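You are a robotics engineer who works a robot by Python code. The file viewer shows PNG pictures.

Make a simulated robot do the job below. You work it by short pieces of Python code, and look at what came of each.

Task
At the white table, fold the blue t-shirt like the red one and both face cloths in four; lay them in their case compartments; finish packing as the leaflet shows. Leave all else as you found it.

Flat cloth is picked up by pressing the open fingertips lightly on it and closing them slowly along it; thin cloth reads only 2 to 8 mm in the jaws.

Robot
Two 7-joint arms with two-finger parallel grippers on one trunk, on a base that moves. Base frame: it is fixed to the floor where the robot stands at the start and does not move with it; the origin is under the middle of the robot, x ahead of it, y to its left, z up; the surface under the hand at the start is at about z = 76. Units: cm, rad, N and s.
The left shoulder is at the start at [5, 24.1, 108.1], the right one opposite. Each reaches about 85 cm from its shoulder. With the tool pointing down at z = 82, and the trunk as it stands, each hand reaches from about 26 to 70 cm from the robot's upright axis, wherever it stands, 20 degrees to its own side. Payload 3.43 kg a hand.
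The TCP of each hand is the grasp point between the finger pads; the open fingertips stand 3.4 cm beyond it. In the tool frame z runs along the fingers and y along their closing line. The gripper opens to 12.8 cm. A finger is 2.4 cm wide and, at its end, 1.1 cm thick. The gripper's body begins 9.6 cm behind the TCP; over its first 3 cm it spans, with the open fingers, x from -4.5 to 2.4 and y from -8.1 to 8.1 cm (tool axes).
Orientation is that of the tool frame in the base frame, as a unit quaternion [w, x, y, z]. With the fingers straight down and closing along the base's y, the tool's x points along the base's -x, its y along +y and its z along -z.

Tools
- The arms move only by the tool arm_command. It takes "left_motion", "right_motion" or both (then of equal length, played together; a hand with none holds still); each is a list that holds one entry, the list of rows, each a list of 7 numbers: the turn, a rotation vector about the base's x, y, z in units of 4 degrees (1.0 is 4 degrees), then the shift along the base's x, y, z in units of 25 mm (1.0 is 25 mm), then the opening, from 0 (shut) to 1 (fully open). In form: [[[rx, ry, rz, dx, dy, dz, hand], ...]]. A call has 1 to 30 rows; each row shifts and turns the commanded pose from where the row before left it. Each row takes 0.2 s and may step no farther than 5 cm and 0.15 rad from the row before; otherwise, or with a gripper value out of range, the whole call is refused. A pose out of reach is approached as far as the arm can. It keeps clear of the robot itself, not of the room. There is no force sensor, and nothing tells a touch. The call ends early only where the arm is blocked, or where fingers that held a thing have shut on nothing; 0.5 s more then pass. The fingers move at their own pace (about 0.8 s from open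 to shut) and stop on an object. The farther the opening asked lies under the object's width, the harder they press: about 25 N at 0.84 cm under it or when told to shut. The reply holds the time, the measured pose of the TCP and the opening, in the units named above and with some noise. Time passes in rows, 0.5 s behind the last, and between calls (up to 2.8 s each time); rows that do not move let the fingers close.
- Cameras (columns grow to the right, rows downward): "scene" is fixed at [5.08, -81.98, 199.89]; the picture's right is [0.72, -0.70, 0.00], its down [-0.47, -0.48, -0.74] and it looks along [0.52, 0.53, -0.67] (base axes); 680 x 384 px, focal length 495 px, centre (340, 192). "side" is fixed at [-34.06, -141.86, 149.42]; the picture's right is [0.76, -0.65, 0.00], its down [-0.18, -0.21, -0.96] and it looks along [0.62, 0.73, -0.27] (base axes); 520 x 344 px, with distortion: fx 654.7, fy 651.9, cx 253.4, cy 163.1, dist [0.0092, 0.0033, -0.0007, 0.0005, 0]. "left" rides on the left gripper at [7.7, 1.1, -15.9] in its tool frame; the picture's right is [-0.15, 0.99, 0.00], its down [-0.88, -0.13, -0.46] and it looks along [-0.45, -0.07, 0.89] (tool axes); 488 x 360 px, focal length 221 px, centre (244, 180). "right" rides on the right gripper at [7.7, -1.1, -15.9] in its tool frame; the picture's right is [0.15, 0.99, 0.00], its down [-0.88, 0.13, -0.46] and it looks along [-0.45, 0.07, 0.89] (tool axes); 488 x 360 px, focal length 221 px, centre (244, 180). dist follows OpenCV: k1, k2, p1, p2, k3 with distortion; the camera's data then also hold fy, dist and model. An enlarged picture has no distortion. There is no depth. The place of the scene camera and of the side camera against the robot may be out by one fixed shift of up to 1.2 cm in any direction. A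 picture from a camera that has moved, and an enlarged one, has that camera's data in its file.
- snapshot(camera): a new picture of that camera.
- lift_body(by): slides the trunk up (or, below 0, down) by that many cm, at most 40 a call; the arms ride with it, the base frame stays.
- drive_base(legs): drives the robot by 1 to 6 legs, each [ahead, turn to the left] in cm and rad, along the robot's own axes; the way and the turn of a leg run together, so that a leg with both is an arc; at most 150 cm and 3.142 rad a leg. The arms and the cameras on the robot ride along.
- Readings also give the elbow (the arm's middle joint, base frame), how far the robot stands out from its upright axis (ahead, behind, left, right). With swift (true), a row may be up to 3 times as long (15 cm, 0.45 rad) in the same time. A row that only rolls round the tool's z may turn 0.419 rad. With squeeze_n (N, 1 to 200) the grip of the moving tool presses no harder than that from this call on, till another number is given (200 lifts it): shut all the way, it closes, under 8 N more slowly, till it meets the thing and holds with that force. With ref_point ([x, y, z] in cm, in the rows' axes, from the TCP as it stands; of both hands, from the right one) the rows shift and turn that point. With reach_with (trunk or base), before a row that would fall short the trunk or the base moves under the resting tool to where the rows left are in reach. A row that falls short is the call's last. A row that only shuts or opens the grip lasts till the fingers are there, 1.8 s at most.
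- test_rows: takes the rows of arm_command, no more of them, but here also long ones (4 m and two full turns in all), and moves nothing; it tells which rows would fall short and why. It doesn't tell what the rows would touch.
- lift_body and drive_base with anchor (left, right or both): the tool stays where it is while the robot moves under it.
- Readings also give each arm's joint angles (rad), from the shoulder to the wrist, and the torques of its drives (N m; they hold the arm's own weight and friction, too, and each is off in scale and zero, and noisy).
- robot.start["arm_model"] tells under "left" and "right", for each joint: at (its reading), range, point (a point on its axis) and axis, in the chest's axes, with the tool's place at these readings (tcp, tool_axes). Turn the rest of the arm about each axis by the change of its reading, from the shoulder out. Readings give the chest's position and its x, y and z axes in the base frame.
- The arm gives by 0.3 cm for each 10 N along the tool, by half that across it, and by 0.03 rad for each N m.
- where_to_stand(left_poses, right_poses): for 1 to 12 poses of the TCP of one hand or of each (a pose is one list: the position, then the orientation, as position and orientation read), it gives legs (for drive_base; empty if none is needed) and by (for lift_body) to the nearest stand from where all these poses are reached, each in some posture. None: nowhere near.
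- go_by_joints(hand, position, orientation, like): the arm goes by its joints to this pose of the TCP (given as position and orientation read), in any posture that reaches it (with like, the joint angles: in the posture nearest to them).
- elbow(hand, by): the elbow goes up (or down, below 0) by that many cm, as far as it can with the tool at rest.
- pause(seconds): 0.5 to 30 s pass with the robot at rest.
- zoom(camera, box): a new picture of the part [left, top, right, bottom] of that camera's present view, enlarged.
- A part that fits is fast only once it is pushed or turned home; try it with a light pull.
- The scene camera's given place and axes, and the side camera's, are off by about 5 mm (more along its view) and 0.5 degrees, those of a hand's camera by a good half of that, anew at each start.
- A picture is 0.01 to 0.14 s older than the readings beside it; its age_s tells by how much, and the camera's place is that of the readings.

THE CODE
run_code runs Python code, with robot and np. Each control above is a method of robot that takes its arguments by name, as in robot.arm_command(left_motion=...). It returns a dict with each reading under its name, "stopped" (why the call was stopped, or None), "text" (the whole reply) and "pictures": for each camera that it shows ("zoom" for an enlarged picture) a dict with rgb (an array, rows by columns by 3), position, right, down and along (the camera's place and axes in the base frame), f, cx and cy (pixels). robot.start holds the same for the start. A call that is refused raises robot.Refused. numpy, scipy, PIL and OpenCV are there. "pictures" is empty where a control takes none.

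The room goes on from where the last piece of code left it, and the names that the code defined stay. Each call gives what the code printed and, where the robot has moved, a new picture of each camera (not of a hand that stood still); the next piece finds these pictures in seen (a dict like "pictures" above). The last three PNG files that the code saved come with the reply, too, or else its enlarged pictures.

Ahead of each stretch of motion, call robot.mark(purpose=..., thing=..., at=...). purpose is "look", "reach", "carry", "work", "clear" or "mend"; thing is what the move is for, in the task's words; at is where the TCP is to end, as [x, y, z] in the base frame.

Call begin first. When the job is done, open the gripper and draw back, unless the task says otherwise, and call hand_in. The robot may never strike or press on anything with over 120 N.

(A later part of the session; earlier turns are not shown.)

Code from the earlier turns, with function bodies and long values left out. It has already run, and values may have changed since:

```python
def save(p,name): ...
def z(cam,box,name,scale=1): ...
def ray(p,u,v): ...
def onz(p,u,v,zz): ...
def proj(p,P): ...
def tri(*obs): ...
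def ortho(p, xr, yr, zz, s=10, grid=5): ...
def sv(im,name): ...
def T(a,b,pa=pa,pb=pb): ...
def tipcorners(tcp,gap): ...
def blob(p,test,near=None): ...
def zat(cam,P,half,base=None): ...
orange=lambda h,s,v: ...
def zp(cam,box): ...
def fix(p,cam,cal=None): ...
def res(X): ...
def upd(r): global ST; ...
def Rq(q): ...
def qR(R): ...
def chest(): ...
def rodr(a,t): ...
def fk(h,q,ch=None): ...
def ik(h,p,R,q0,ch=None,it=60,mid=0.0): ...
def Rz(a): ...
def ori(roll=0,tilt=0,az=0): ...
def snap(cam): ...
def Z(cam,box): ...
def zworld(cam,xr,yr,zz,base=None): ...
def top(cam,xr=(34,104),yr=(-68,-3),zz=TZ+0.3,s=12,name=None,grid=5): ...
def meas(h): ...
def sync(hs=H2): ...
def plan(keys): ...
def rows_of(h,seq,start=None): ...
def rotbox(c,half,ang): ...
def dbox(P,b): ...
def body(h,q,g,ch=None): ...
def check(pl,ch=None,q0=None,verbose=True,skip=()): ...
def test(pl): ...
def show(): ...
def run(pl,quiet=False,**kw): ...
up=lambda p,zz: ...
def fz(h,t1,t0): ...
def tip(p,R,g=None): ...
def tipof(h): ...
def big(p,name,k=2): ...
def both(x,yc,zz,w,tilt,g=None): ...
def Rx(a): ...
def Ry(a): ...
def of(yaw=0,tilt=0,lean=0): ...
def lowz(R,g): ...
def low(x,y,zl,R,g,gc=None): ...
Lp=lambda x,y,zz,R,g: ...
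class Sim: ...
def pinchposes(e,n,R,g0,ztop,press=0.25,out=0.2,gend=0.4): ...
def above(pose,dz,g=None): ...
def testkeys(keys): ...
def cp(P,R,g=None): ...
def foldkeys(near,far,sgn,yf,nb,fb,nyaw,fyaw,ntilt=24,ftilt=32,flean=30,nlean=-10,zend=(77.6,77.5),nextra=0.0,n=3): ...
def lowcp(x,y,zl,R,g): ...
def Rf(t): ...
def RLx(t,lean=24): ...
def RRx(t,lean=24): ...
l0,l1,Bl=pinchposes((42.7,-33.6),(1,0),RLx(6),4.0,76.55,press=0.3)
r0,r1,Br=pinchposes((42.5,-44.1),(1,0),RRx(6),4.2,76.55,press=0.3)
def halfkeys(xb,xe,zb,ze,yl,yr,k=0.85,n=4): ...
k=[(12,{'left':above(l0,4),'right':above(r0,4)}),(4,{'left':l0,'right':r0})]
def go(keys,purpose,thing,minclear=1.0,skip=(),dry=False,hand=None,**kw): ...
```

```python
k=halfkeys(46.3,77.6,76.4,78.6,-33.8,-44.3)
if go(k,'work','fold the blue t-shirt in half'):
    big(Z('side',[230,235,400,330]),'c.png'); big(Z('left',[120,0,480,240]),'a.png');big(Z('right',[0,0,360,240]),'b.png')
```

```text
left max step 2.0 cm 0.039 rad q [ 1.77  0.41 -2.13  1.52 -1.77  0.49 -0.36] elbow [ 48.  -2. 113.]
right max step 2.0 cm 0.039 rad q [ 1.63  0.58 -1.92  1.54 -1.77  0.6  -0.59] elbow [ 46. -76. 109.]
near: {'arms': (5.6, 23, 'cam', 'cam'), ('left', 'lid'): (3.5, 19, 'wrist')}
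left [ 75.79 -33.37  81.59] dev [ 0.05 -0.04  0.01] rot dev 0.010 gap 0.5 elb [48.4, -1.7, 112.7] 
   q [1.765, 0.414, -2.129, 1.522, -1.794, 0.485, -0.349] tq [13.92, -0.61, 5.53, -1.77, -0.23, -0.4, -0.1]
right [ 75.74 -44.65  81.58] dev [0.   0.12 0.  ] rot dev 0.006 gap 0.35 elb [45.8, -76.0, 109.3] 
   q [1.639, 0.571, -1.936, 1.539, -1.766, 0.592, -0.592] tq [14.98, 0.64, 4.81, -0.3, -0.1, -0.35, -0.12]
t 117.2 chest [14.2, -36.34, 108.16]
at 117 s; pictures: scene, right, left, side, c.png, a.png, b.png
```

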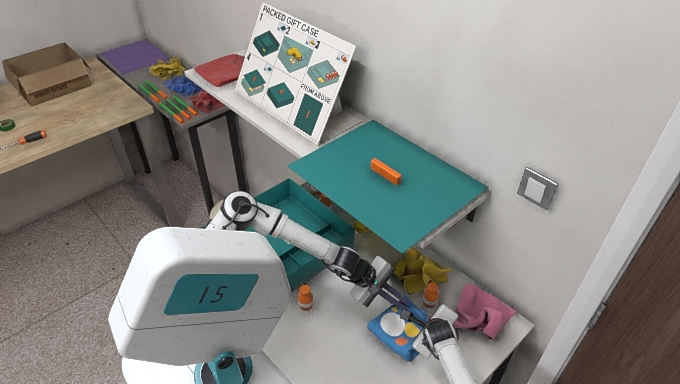

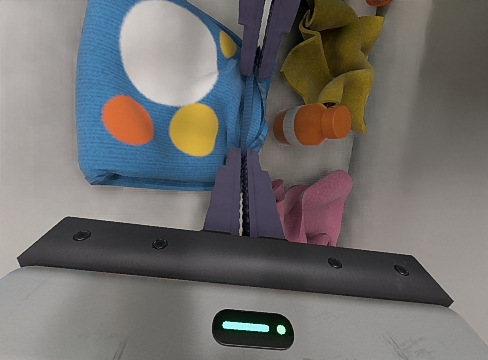

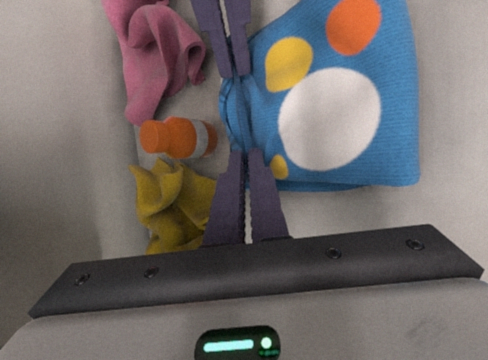

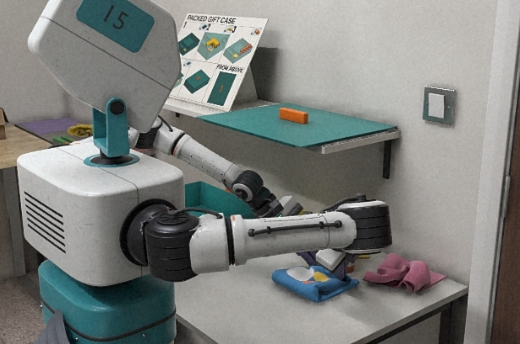

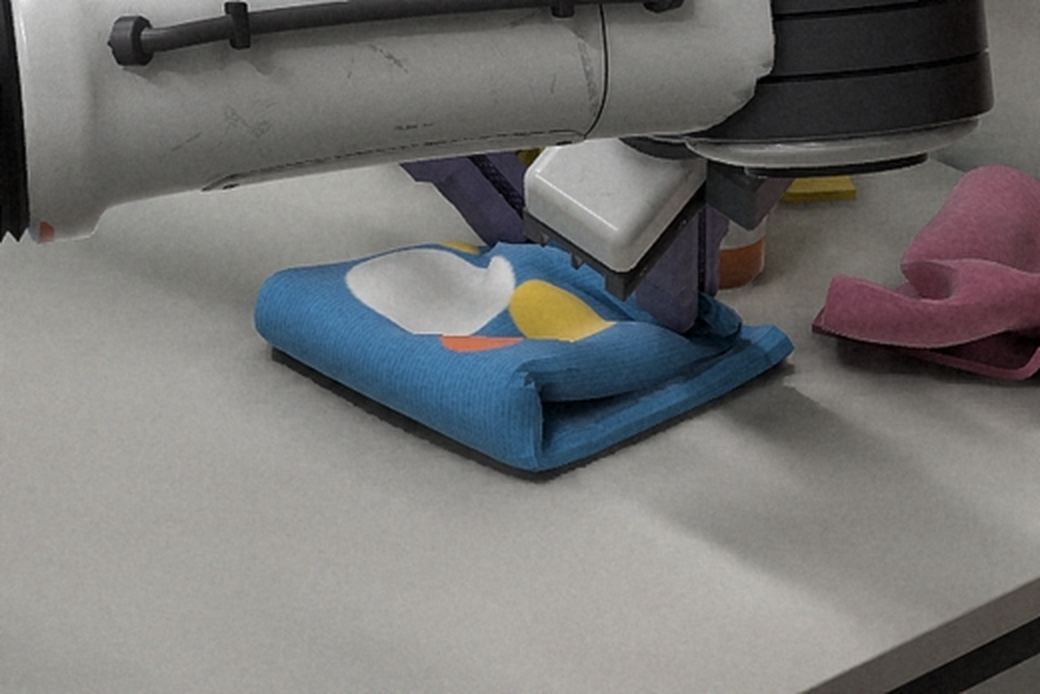

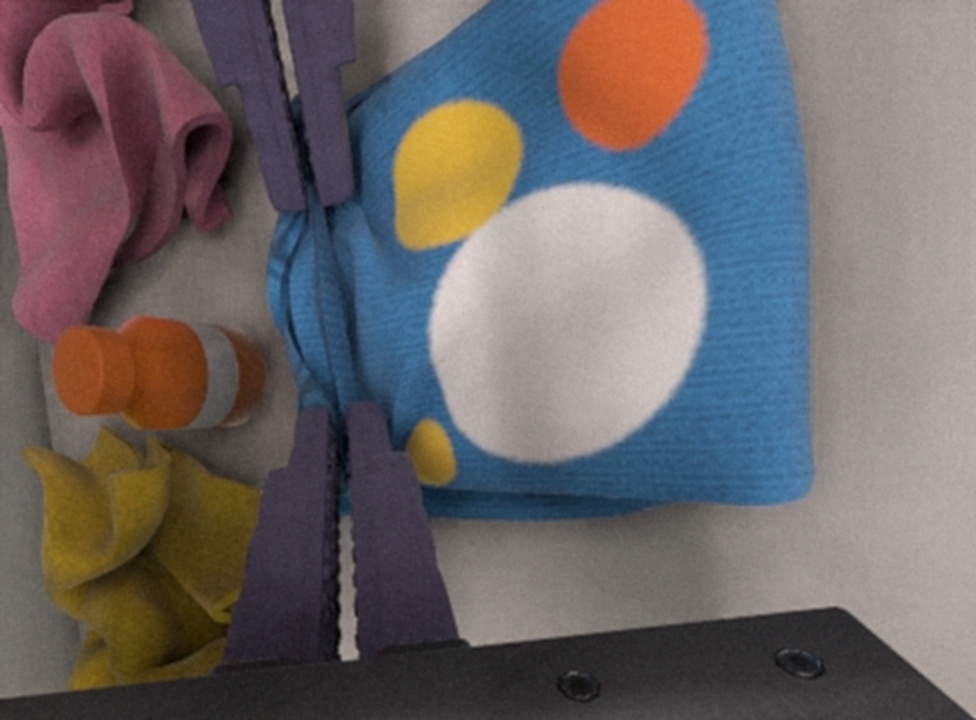

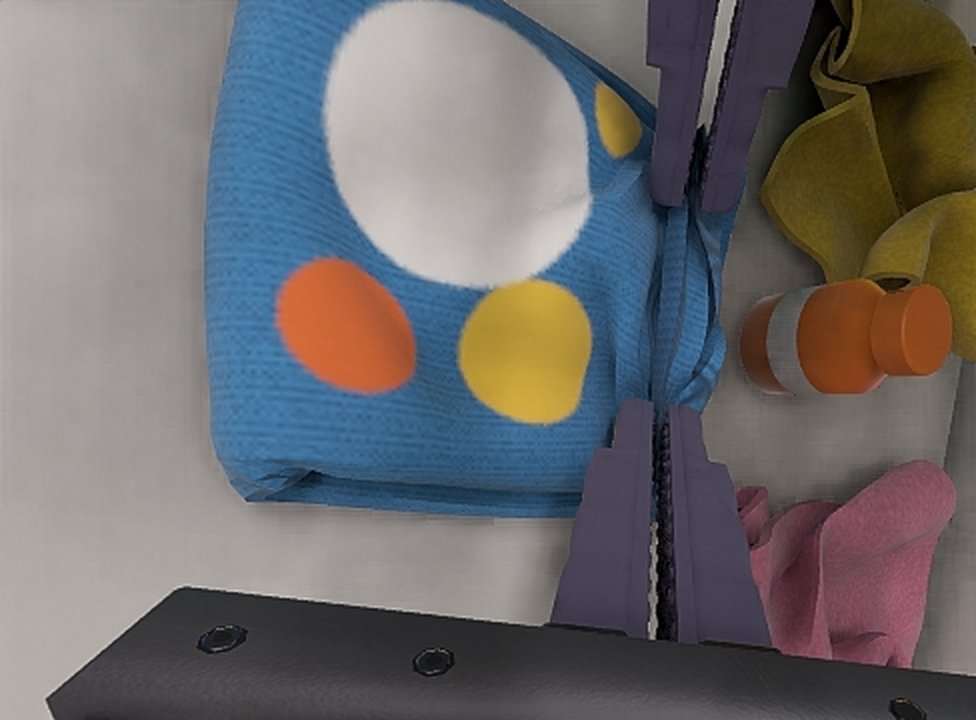

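```python
big(Z('side',[305,255,370,305]),'c.png'); big(Z('left',[195,50,295,175]),'a.png');big(Z('right',[200,50,300,175]),'b.png')
```

```text
at 117 s; pictures: c.png, a.png, b.png
```

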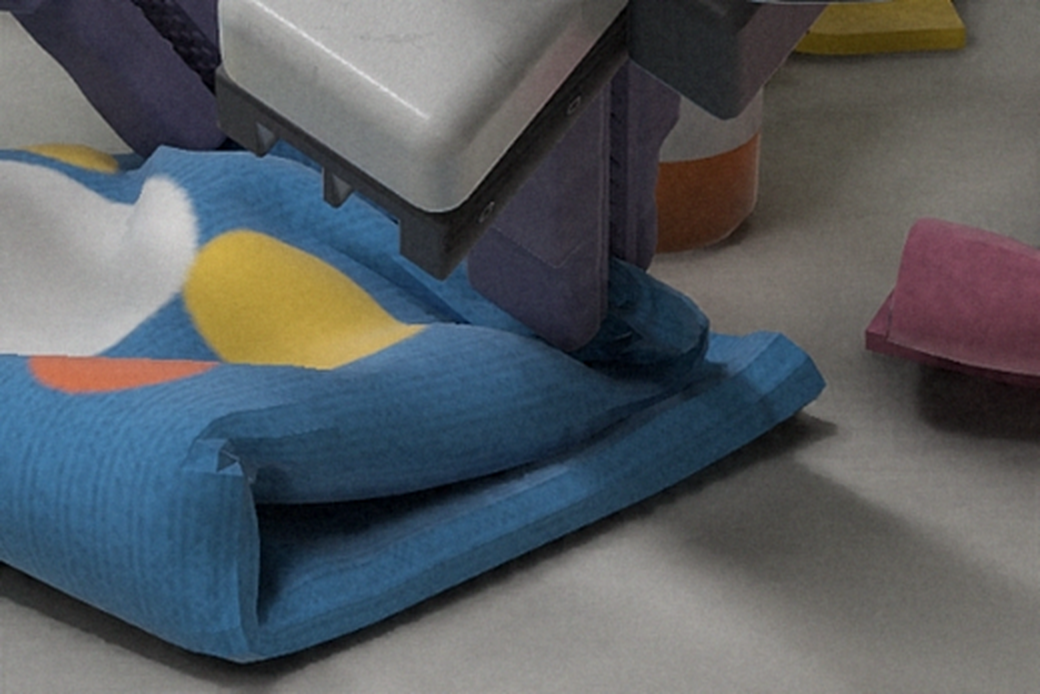

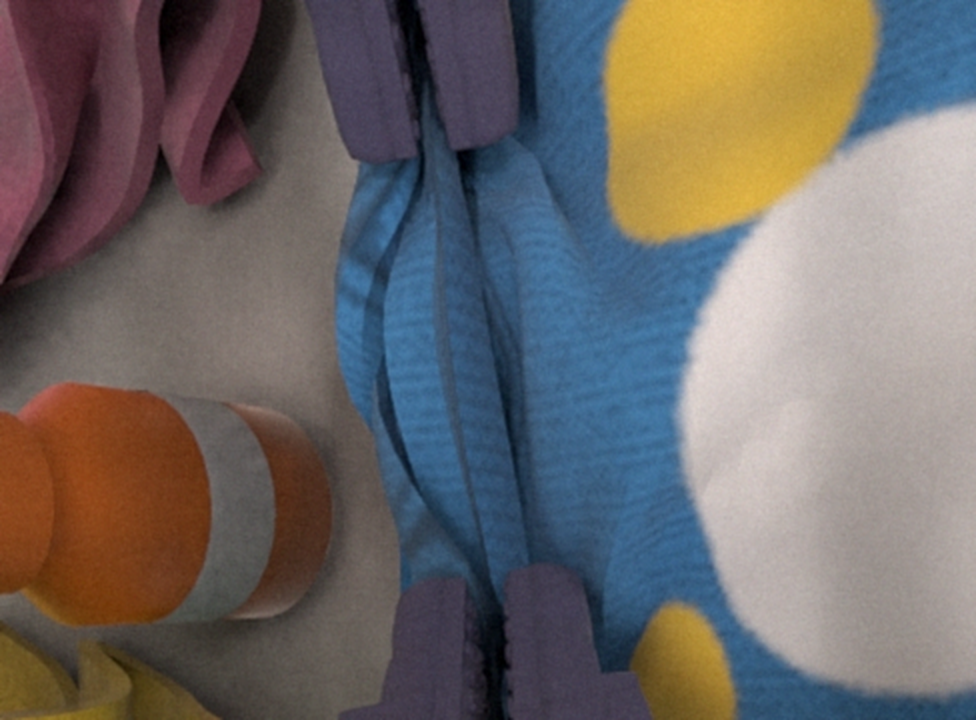

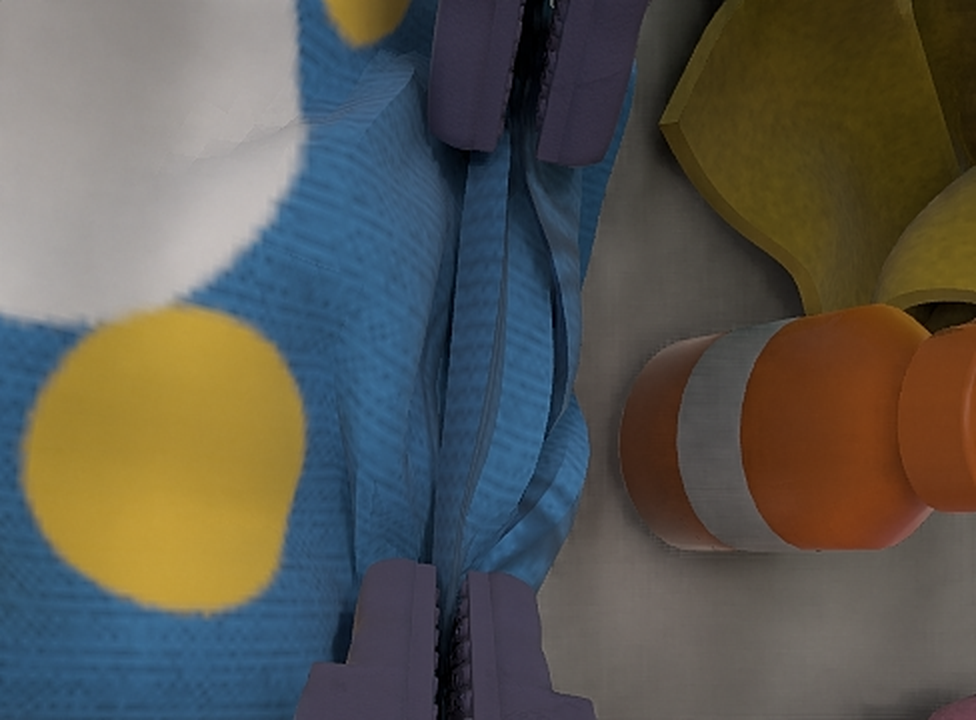

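```python
def two(x,zz,t,g,yl=-33.6,yr=-44.5): return {'left':cp([x,yl,zz],RLx(t),g),'right':cp([x,yr,zz],RRx(t),g)}
if go([(4,two(78.3,79.5,28,2.2)),(5,two(81.3,79.6,28,2.2,-33.2,-44.7)),(3,two(81,82.5,32,2.2,-31.5,-46))],'clear','collar of the blue t-shirt'):
    big(Z('side',[255,245,385,320]),'c.png'); big(Z('left',[150,0,450,220]),'a.png');big(Z('right',[30,0,330,220]),'b.png')
```

```text
left max step 1.5 cm 0.023 rad q [ 1.78  0.44 -2.05  1.4  -1.51  0.56 -0.69] elbow [ 48.  -1. 113.]
right max step 1.4 cm 0.023 rad q [ 1.67  0.56 -1.87  1.4  -1.55  0.67 -0.83] elbow [ 46. -76. 110.]
near: {'arms': (5.7, 0, 'cam', 'cam'), ('left', 'b2'): (1.4, 7, 'finger'), ('right', 'b2'): (2.5, 8, 'finger'), ('left', 'lid'): (2.0, 11, 'wrist'), ('left', 'shelf'): (3.6, 11, 'wrist')}
left [ 79.19 -31.01  85.46] dev [ 0.05  0.02 -0.02] rot dev 0.005 gap 2.22 elb [47.9, -0.7, 112.9] 
   q [1.768, 0.452, -2.028, 1.393, -1.511, 0.576, -0.7] tq [14.92, -0.27, 5.98, -1.37, -0.23, -0.88, -0.06]
right [ 79.21 -46.42  85.46] dev [ 0.07  0.05 -0.02] rot dev 0.005 gap 2.14 elb [45.9, -75.8, 110.0] 
   q [1.658, 0.564, -1.85, 1.398, -1.555, 0.674, -0.836] tq [16.02, -0.06, 5.64, -1.02, 0.05, -0.48, -0.14]
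t 120.1 chest [14.23, -36.34, 108.16]
at 120 s; pictures: scene, right, left, side, c.png, a.png, b.png
```

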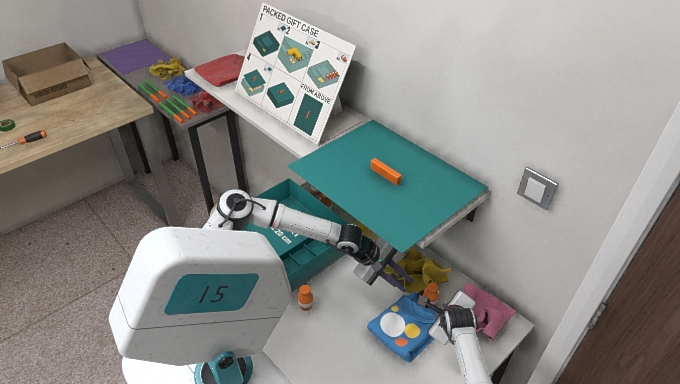

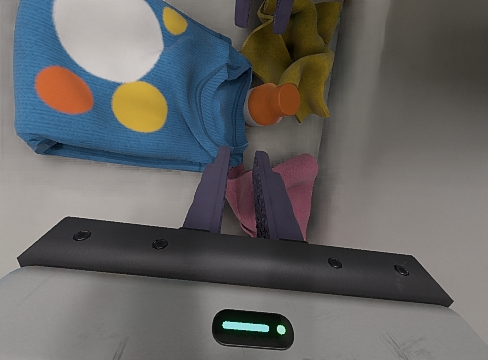

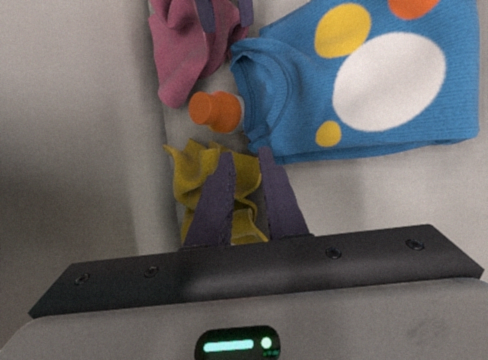

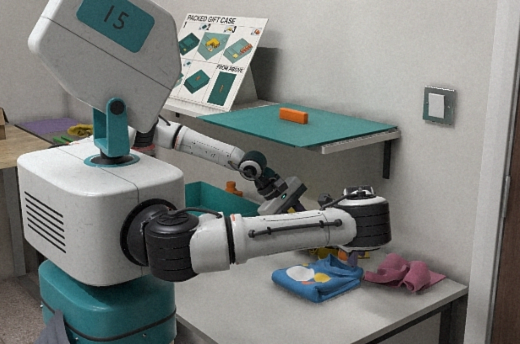

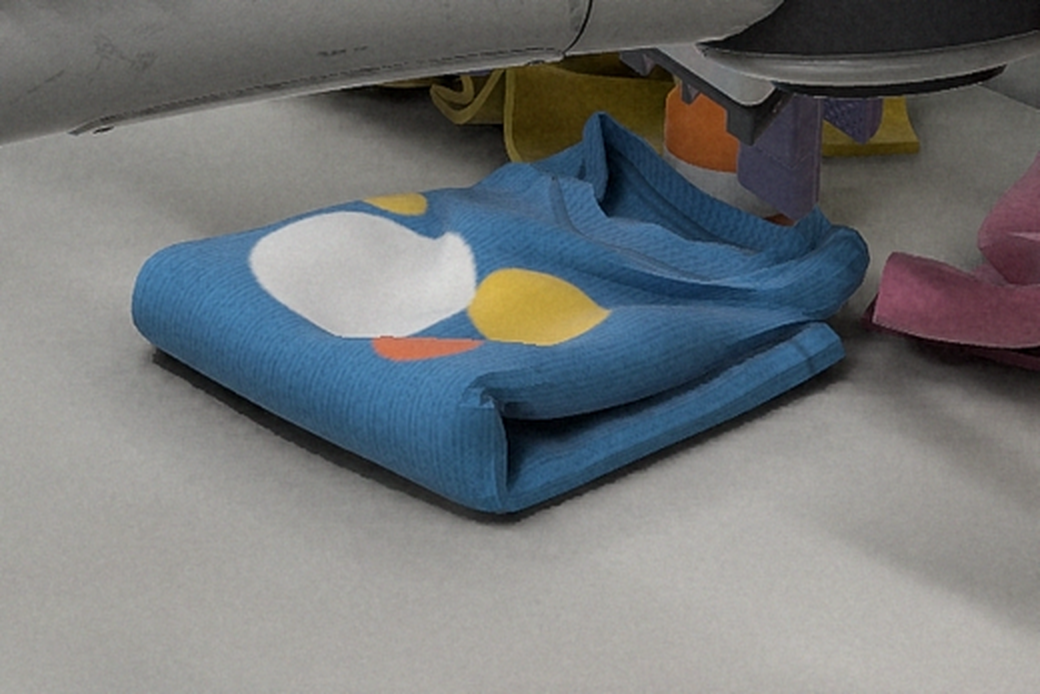

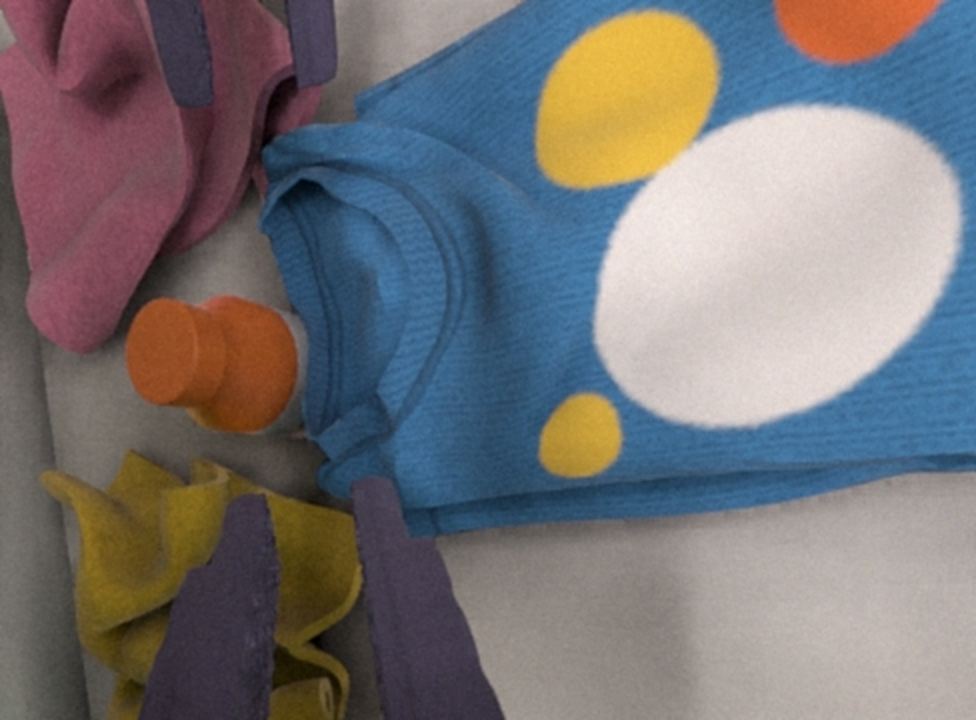

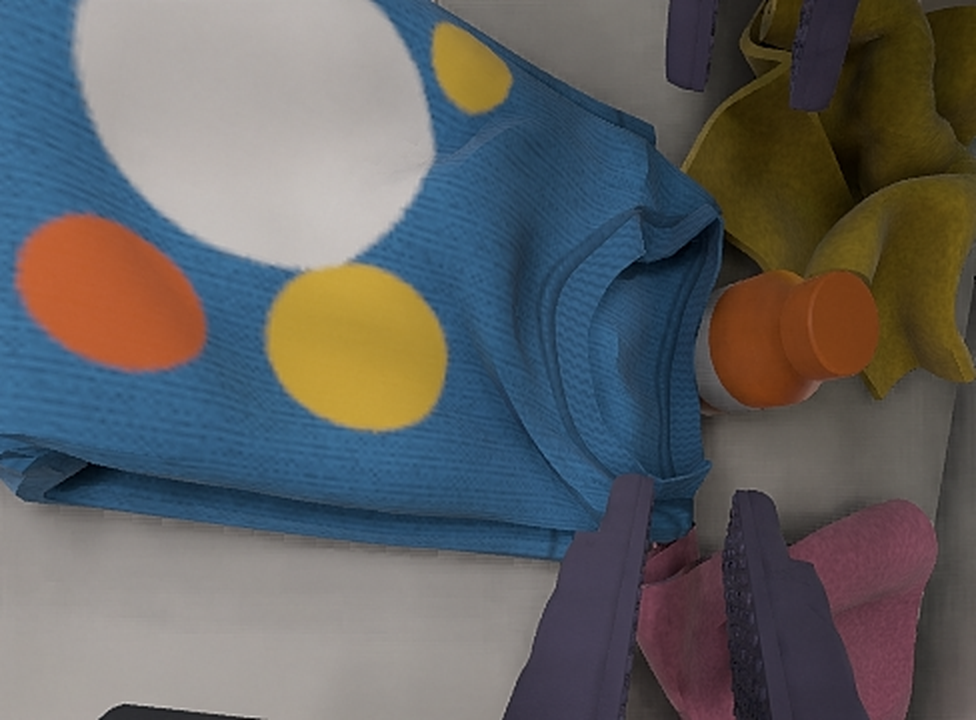

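```python
pS=big(Z('scene',[355,280,455,370]),'a.png'); pD=big(Z('side',[255,245,385,320]),'b.png')
top('scene',xr=(56,90),yr=(-56,-22),zz=78.5,s=22,grid=2,name='c.png')
print(onz(pD,505/2,512/2,76.2),onz(pD,845/2,360/2,76.4))
```

```text
[ 66.27219459 -46.63175554  76.2       ] [ 80.95139042 -46.80672953  76.4       ]
at 120 s; pictures: a.png, b.png, c.png
```

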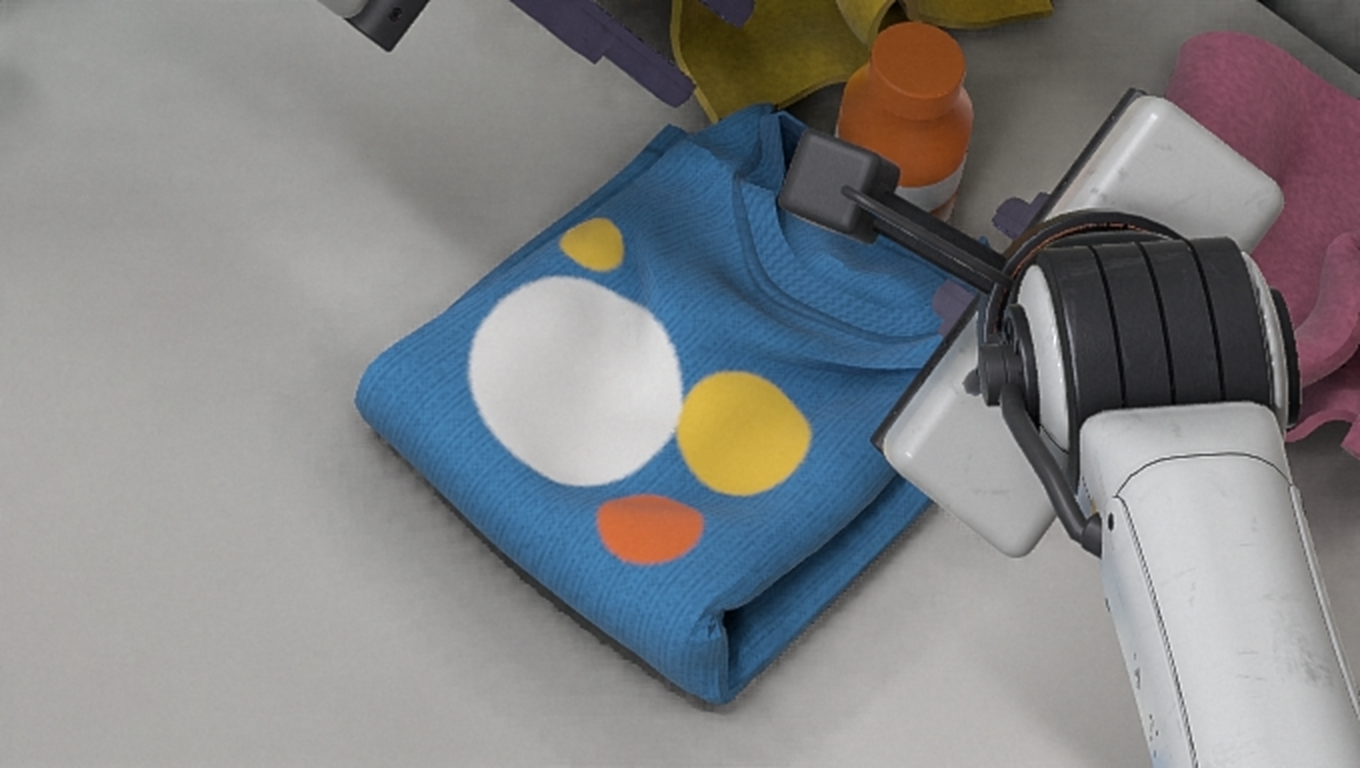

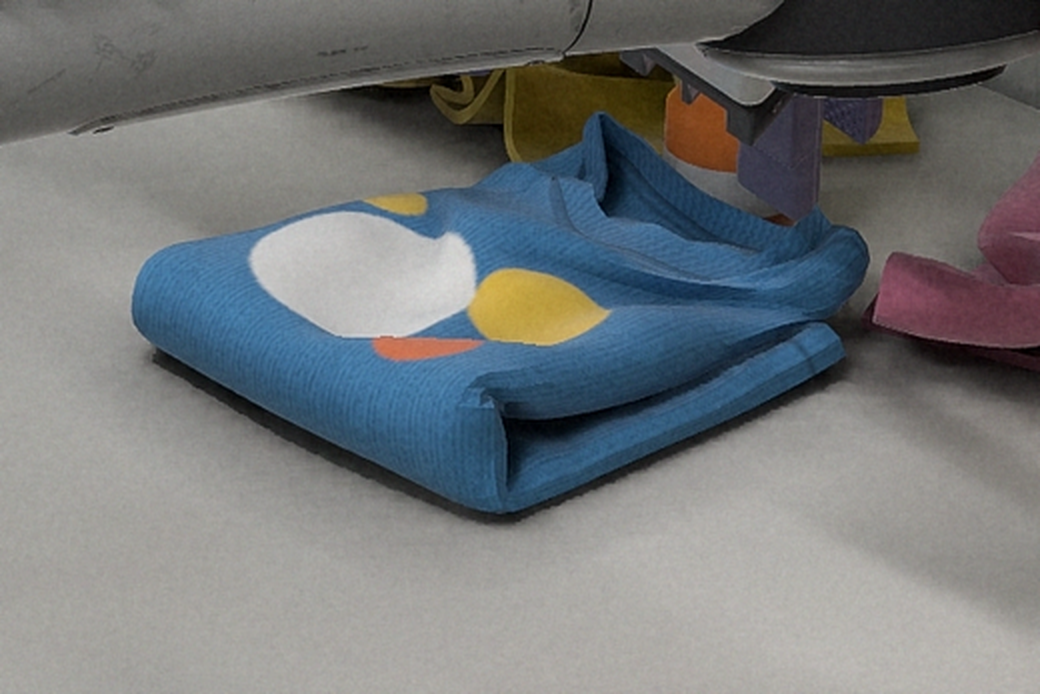

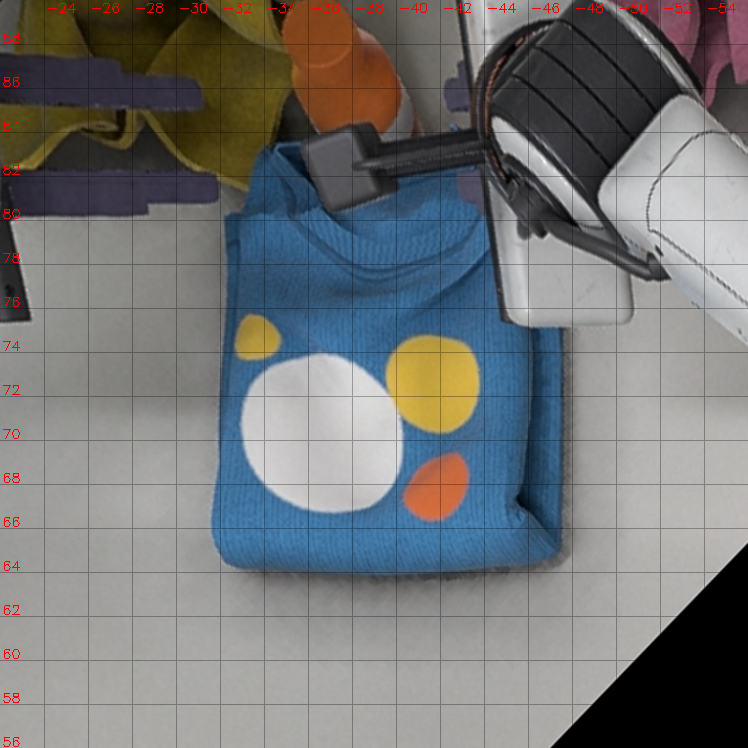

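```python
Rg=RLx(17,0)
l0,l1,Bl=pinchposes((64.2,-39.2),(1,0),Rg,5.0,77.8,press=0.2,out=0.2,gend=1.8)
print(l0[0],Bl,(l0[0]+3.4*Rg[:,2])[2]+lowz(Rg,5.0))
k=[(5,{'left':cp([73,-32,83.5],RLx(26,16),4),'right':cp([75,-56,83.5],RRx(30,20),3)}),
   (5,{'left':above(l0,5.5),'right':cp([70,-61,84],RRx(28,15),3)}),(4,{'left':l0})]
if go(k,'reach','folded blue t-shirt'):
    big(Z('left',[120,50,380,230]),'a.png');big(Z('right',[120,0,380,160]),'b.png');big(Z('side',[255,245,385,320]),'c.png')
```

```text
[ 65.5059362  -39.2         80.12050691] [ 68.03008761 -39.2         77.33686547] 75.81653260119131
left max step 2.5 cm 0.064 rad q [ 1.87  0.01 -2.14  1.48 -1.51  1.01 -0.11] elbow [ 49. -14. 116.]
right max step 2.7 cm 0.019 rad q [ 1.84  1.05 -1.94  1.88 -1.66  0.88 -0.77] elbow [ 35. -87. 112.]
near: {('left', 'lid'): (1.3, 1, 'wrist'), 'arms': (5.5, 9, 'cam', 'cam')}
left [ 65.56 -39.2   80.27] dev [0.05 0.   0.15] rot dev 0.003 gap 4.93 elb [49.3, -14.3, 116.8] 
   q [1.887, 0.002, -2.152, 1.478, -1.491, 0.995, -0.11] tq [12.13, 0.37, 4.24, -2.19, -0.18, -0.36, -0.08]
right [ 68.37 -60.82  87.06] dev [ 0.03  0.09 -0.07] rot dev 0.008 gap 2.98 elb [35.3, -86.6, 112.2] 
   q [1.847, 1.044, -1.953, 1.88, -1.667, 0.864, -0.77] tq [11.96, -1.47, 5.63, -0.32, -0.21, -0.52, -0.08]
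t 123.4 chest [14.17, -36.32, 108.19]
at 124 s; pictures: scene, right, left, side, a.png, b.png, c.png
```

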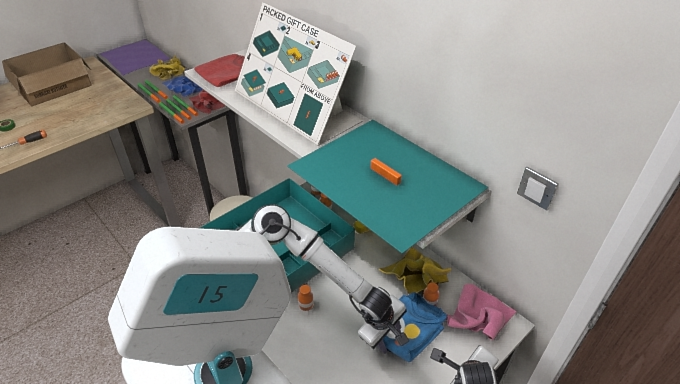

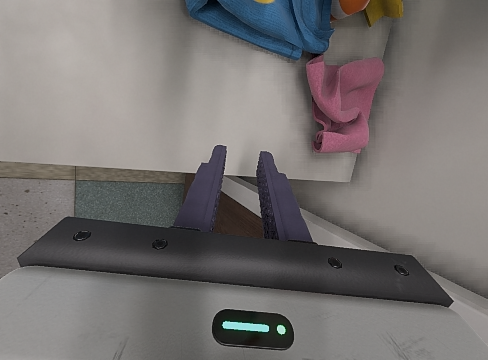

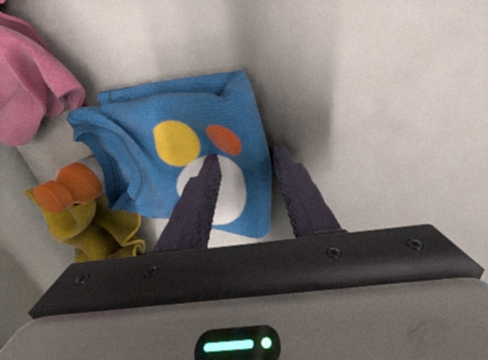

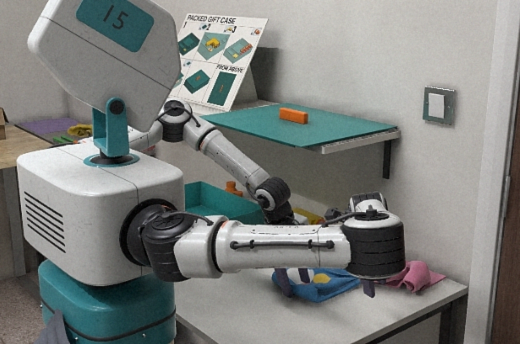

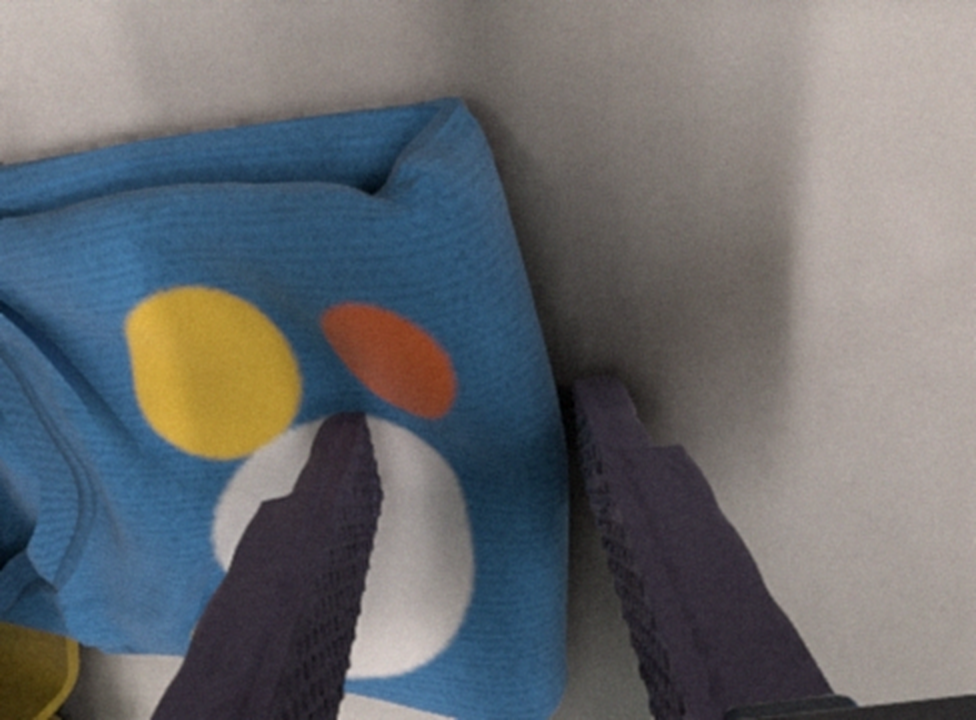

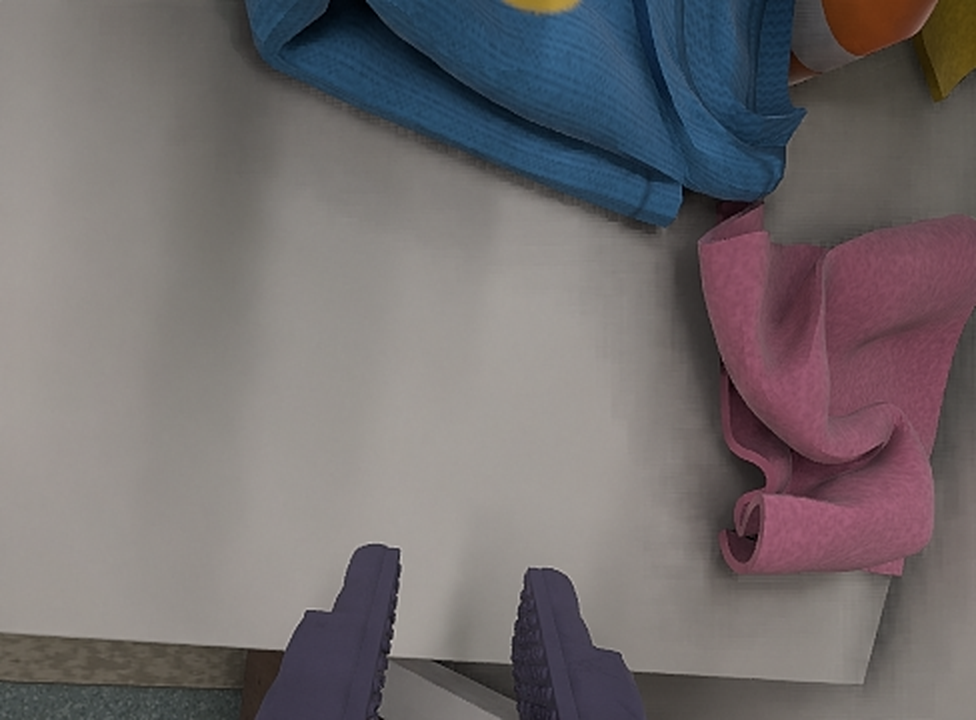

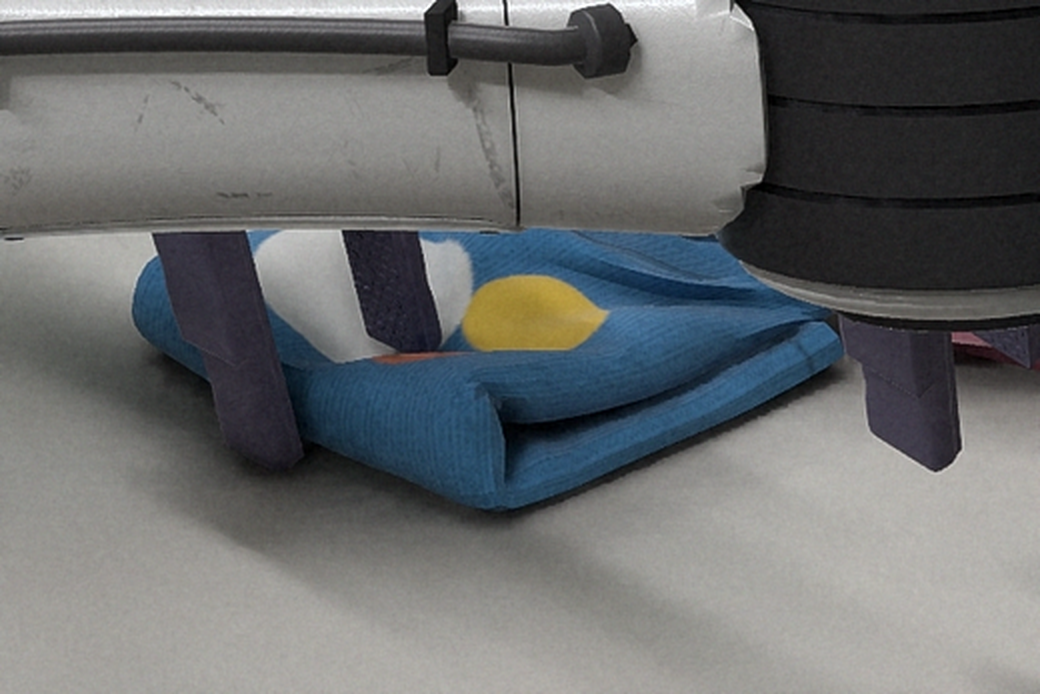

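```python
if go([(10,{'left':tip([67.3,-39.2,77.0],RLx(28,0),0.6)}),(1,{'left':(None,None,0)})],'work','grip the folded blue t-shirt'):
    big(Z('left',[120,50,380,230]),'a.png');big(Z('right',[120,0,380,160]),'b.png');big(Z('side',[255,245,385,320]),'c.png')
```

```text
left max step 0.0 cm 0.019 rad q [ 1.95 -0.04 -2.24  1.62 -1.75  0.92  0.21] elbow [ 49. -16. 118.]
near: {}
left [ 65.76 -39.22  80.03] dev [ 0.06 -0.02  0.03] rot dev 0.005 gap 0.83 elb [48.7, -15.4, 118.3] 
   q [1.944, -0.038, -2.236, 1.621, -1.751, 0.927, 0.202] tq [12.52, 1.8, 4.05, -2.39, -0.41, 0.0, -0.1]
right [ 68.39 -60.82  87.05] dev [ 0.05  0.09 -0.08] rot dev 0.007 gap 2.98 elb [35.3, -86.6, 112.2] 
   q [1.847, 1.044, -1.953, 1.88, -1.665, 0.864, -0.77] tq [11.92, -1.56, 5.2, -0.36, -0.15, -0.48, -0.09]
t 131.0 chest [14.2, -36.33, 108.18]
at 131 s; pictures: scene, left, side, a.png, b.png, c.png
```

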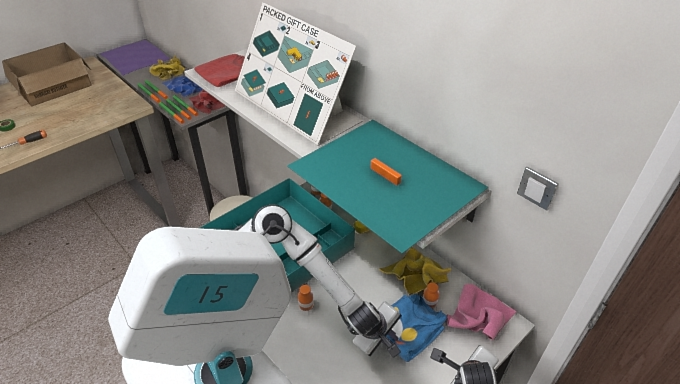

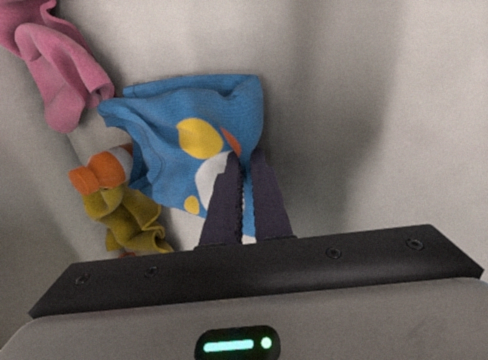

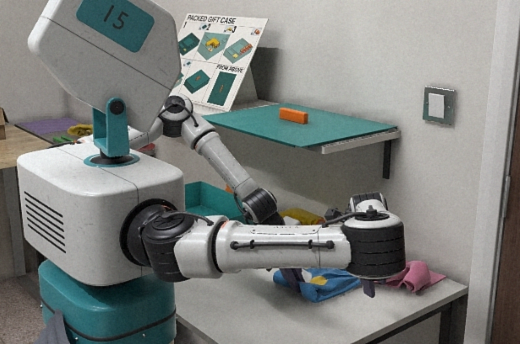

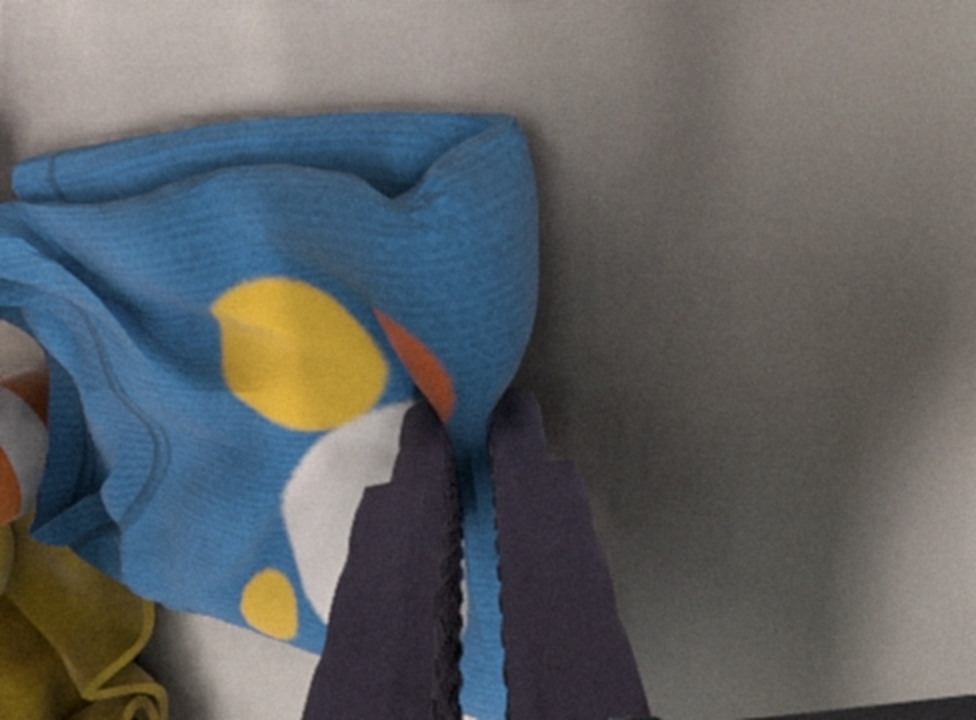

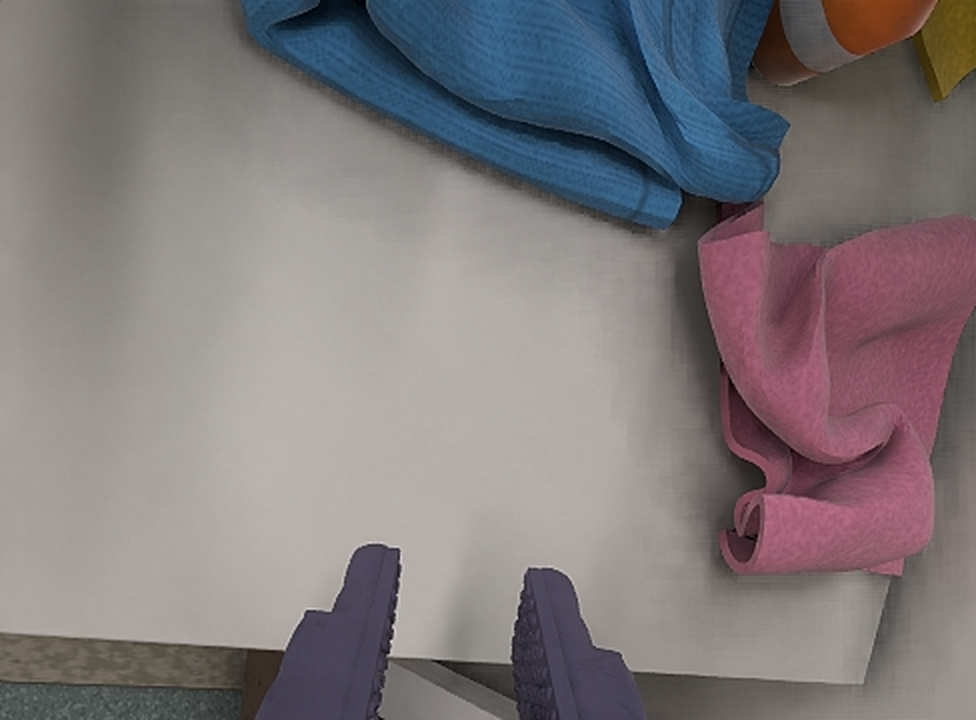

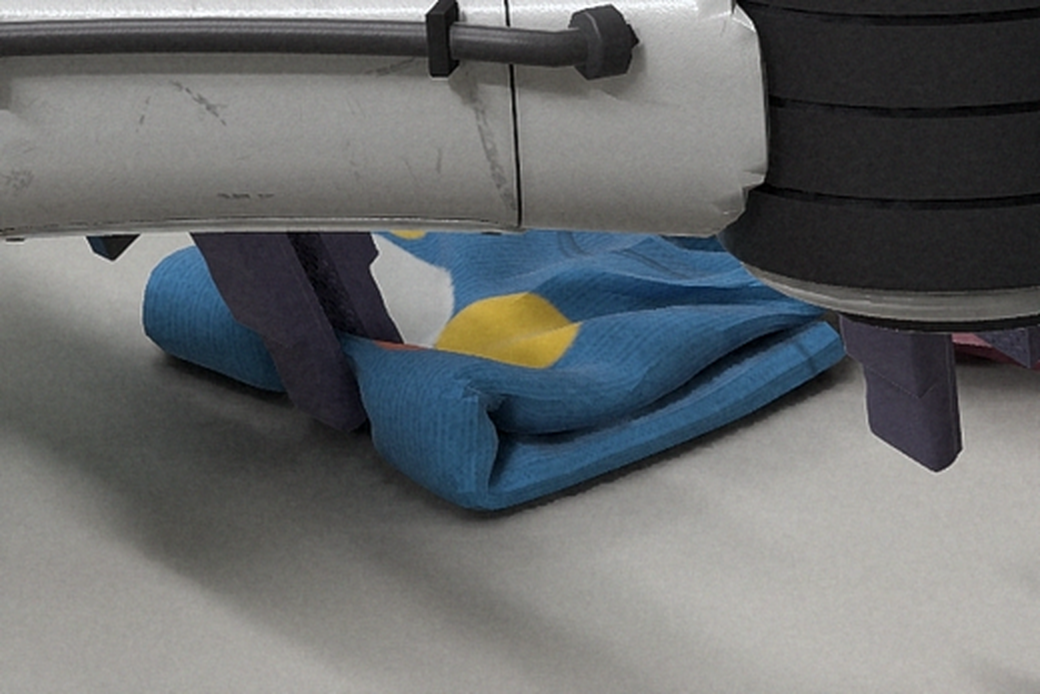

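```python
k=[(4,{'left':tip([65.5,-39.2,82],RLx(34,0))}),(5,{'left':tip([63.5,-38.5,92],RLx(42,0))}),(6,{'left':tip([62,-33,103.5],RLx(45,0))})]
if go(k,'carry','folded blue t-shirt'):
    big(Z('side',[230,130,400,330]),'c.png'); big(Z('scene',[290,200,460,370]),'b.png')
```

```text
left max step 2.3 cm 0.028 rad q [ 2.54  0.29 -1.97  2.08 -1.58  1.19  0.18] elbow [ 37.  -5. 133.]
near: {}
left [ 59.66 -32.97 105.94] dev [0.06 0.03 0.04] rot dev 0.007 gap 0.8 elb [37.1, -5.1, 132.7] 
   q [2.55, 0.298, -1.977, 2.075, -1.569, 1.18, 0.173] tq [8.95, 1.61, 3.65, -4.49, -0.98, 0.09, -0.04]
right [ 68.41 -60.84  87.03] dev [ 0.07  0.07 -0.1 ] rot dev 0.007 gap 2.98 elb [35.3, -86.6, 112.1] 
   q [1.848, 1.045, -1.951, 1.88, -1.663, 0.867, -0.771] tq [12.13, -1.41, 5.25, -0.19, -0.17, -0.41, -0.08]
t 134.5 chest [14.23, -36.35, 108.08]
at 136 s; pictures: scene, left, side, c.png, b.png
```

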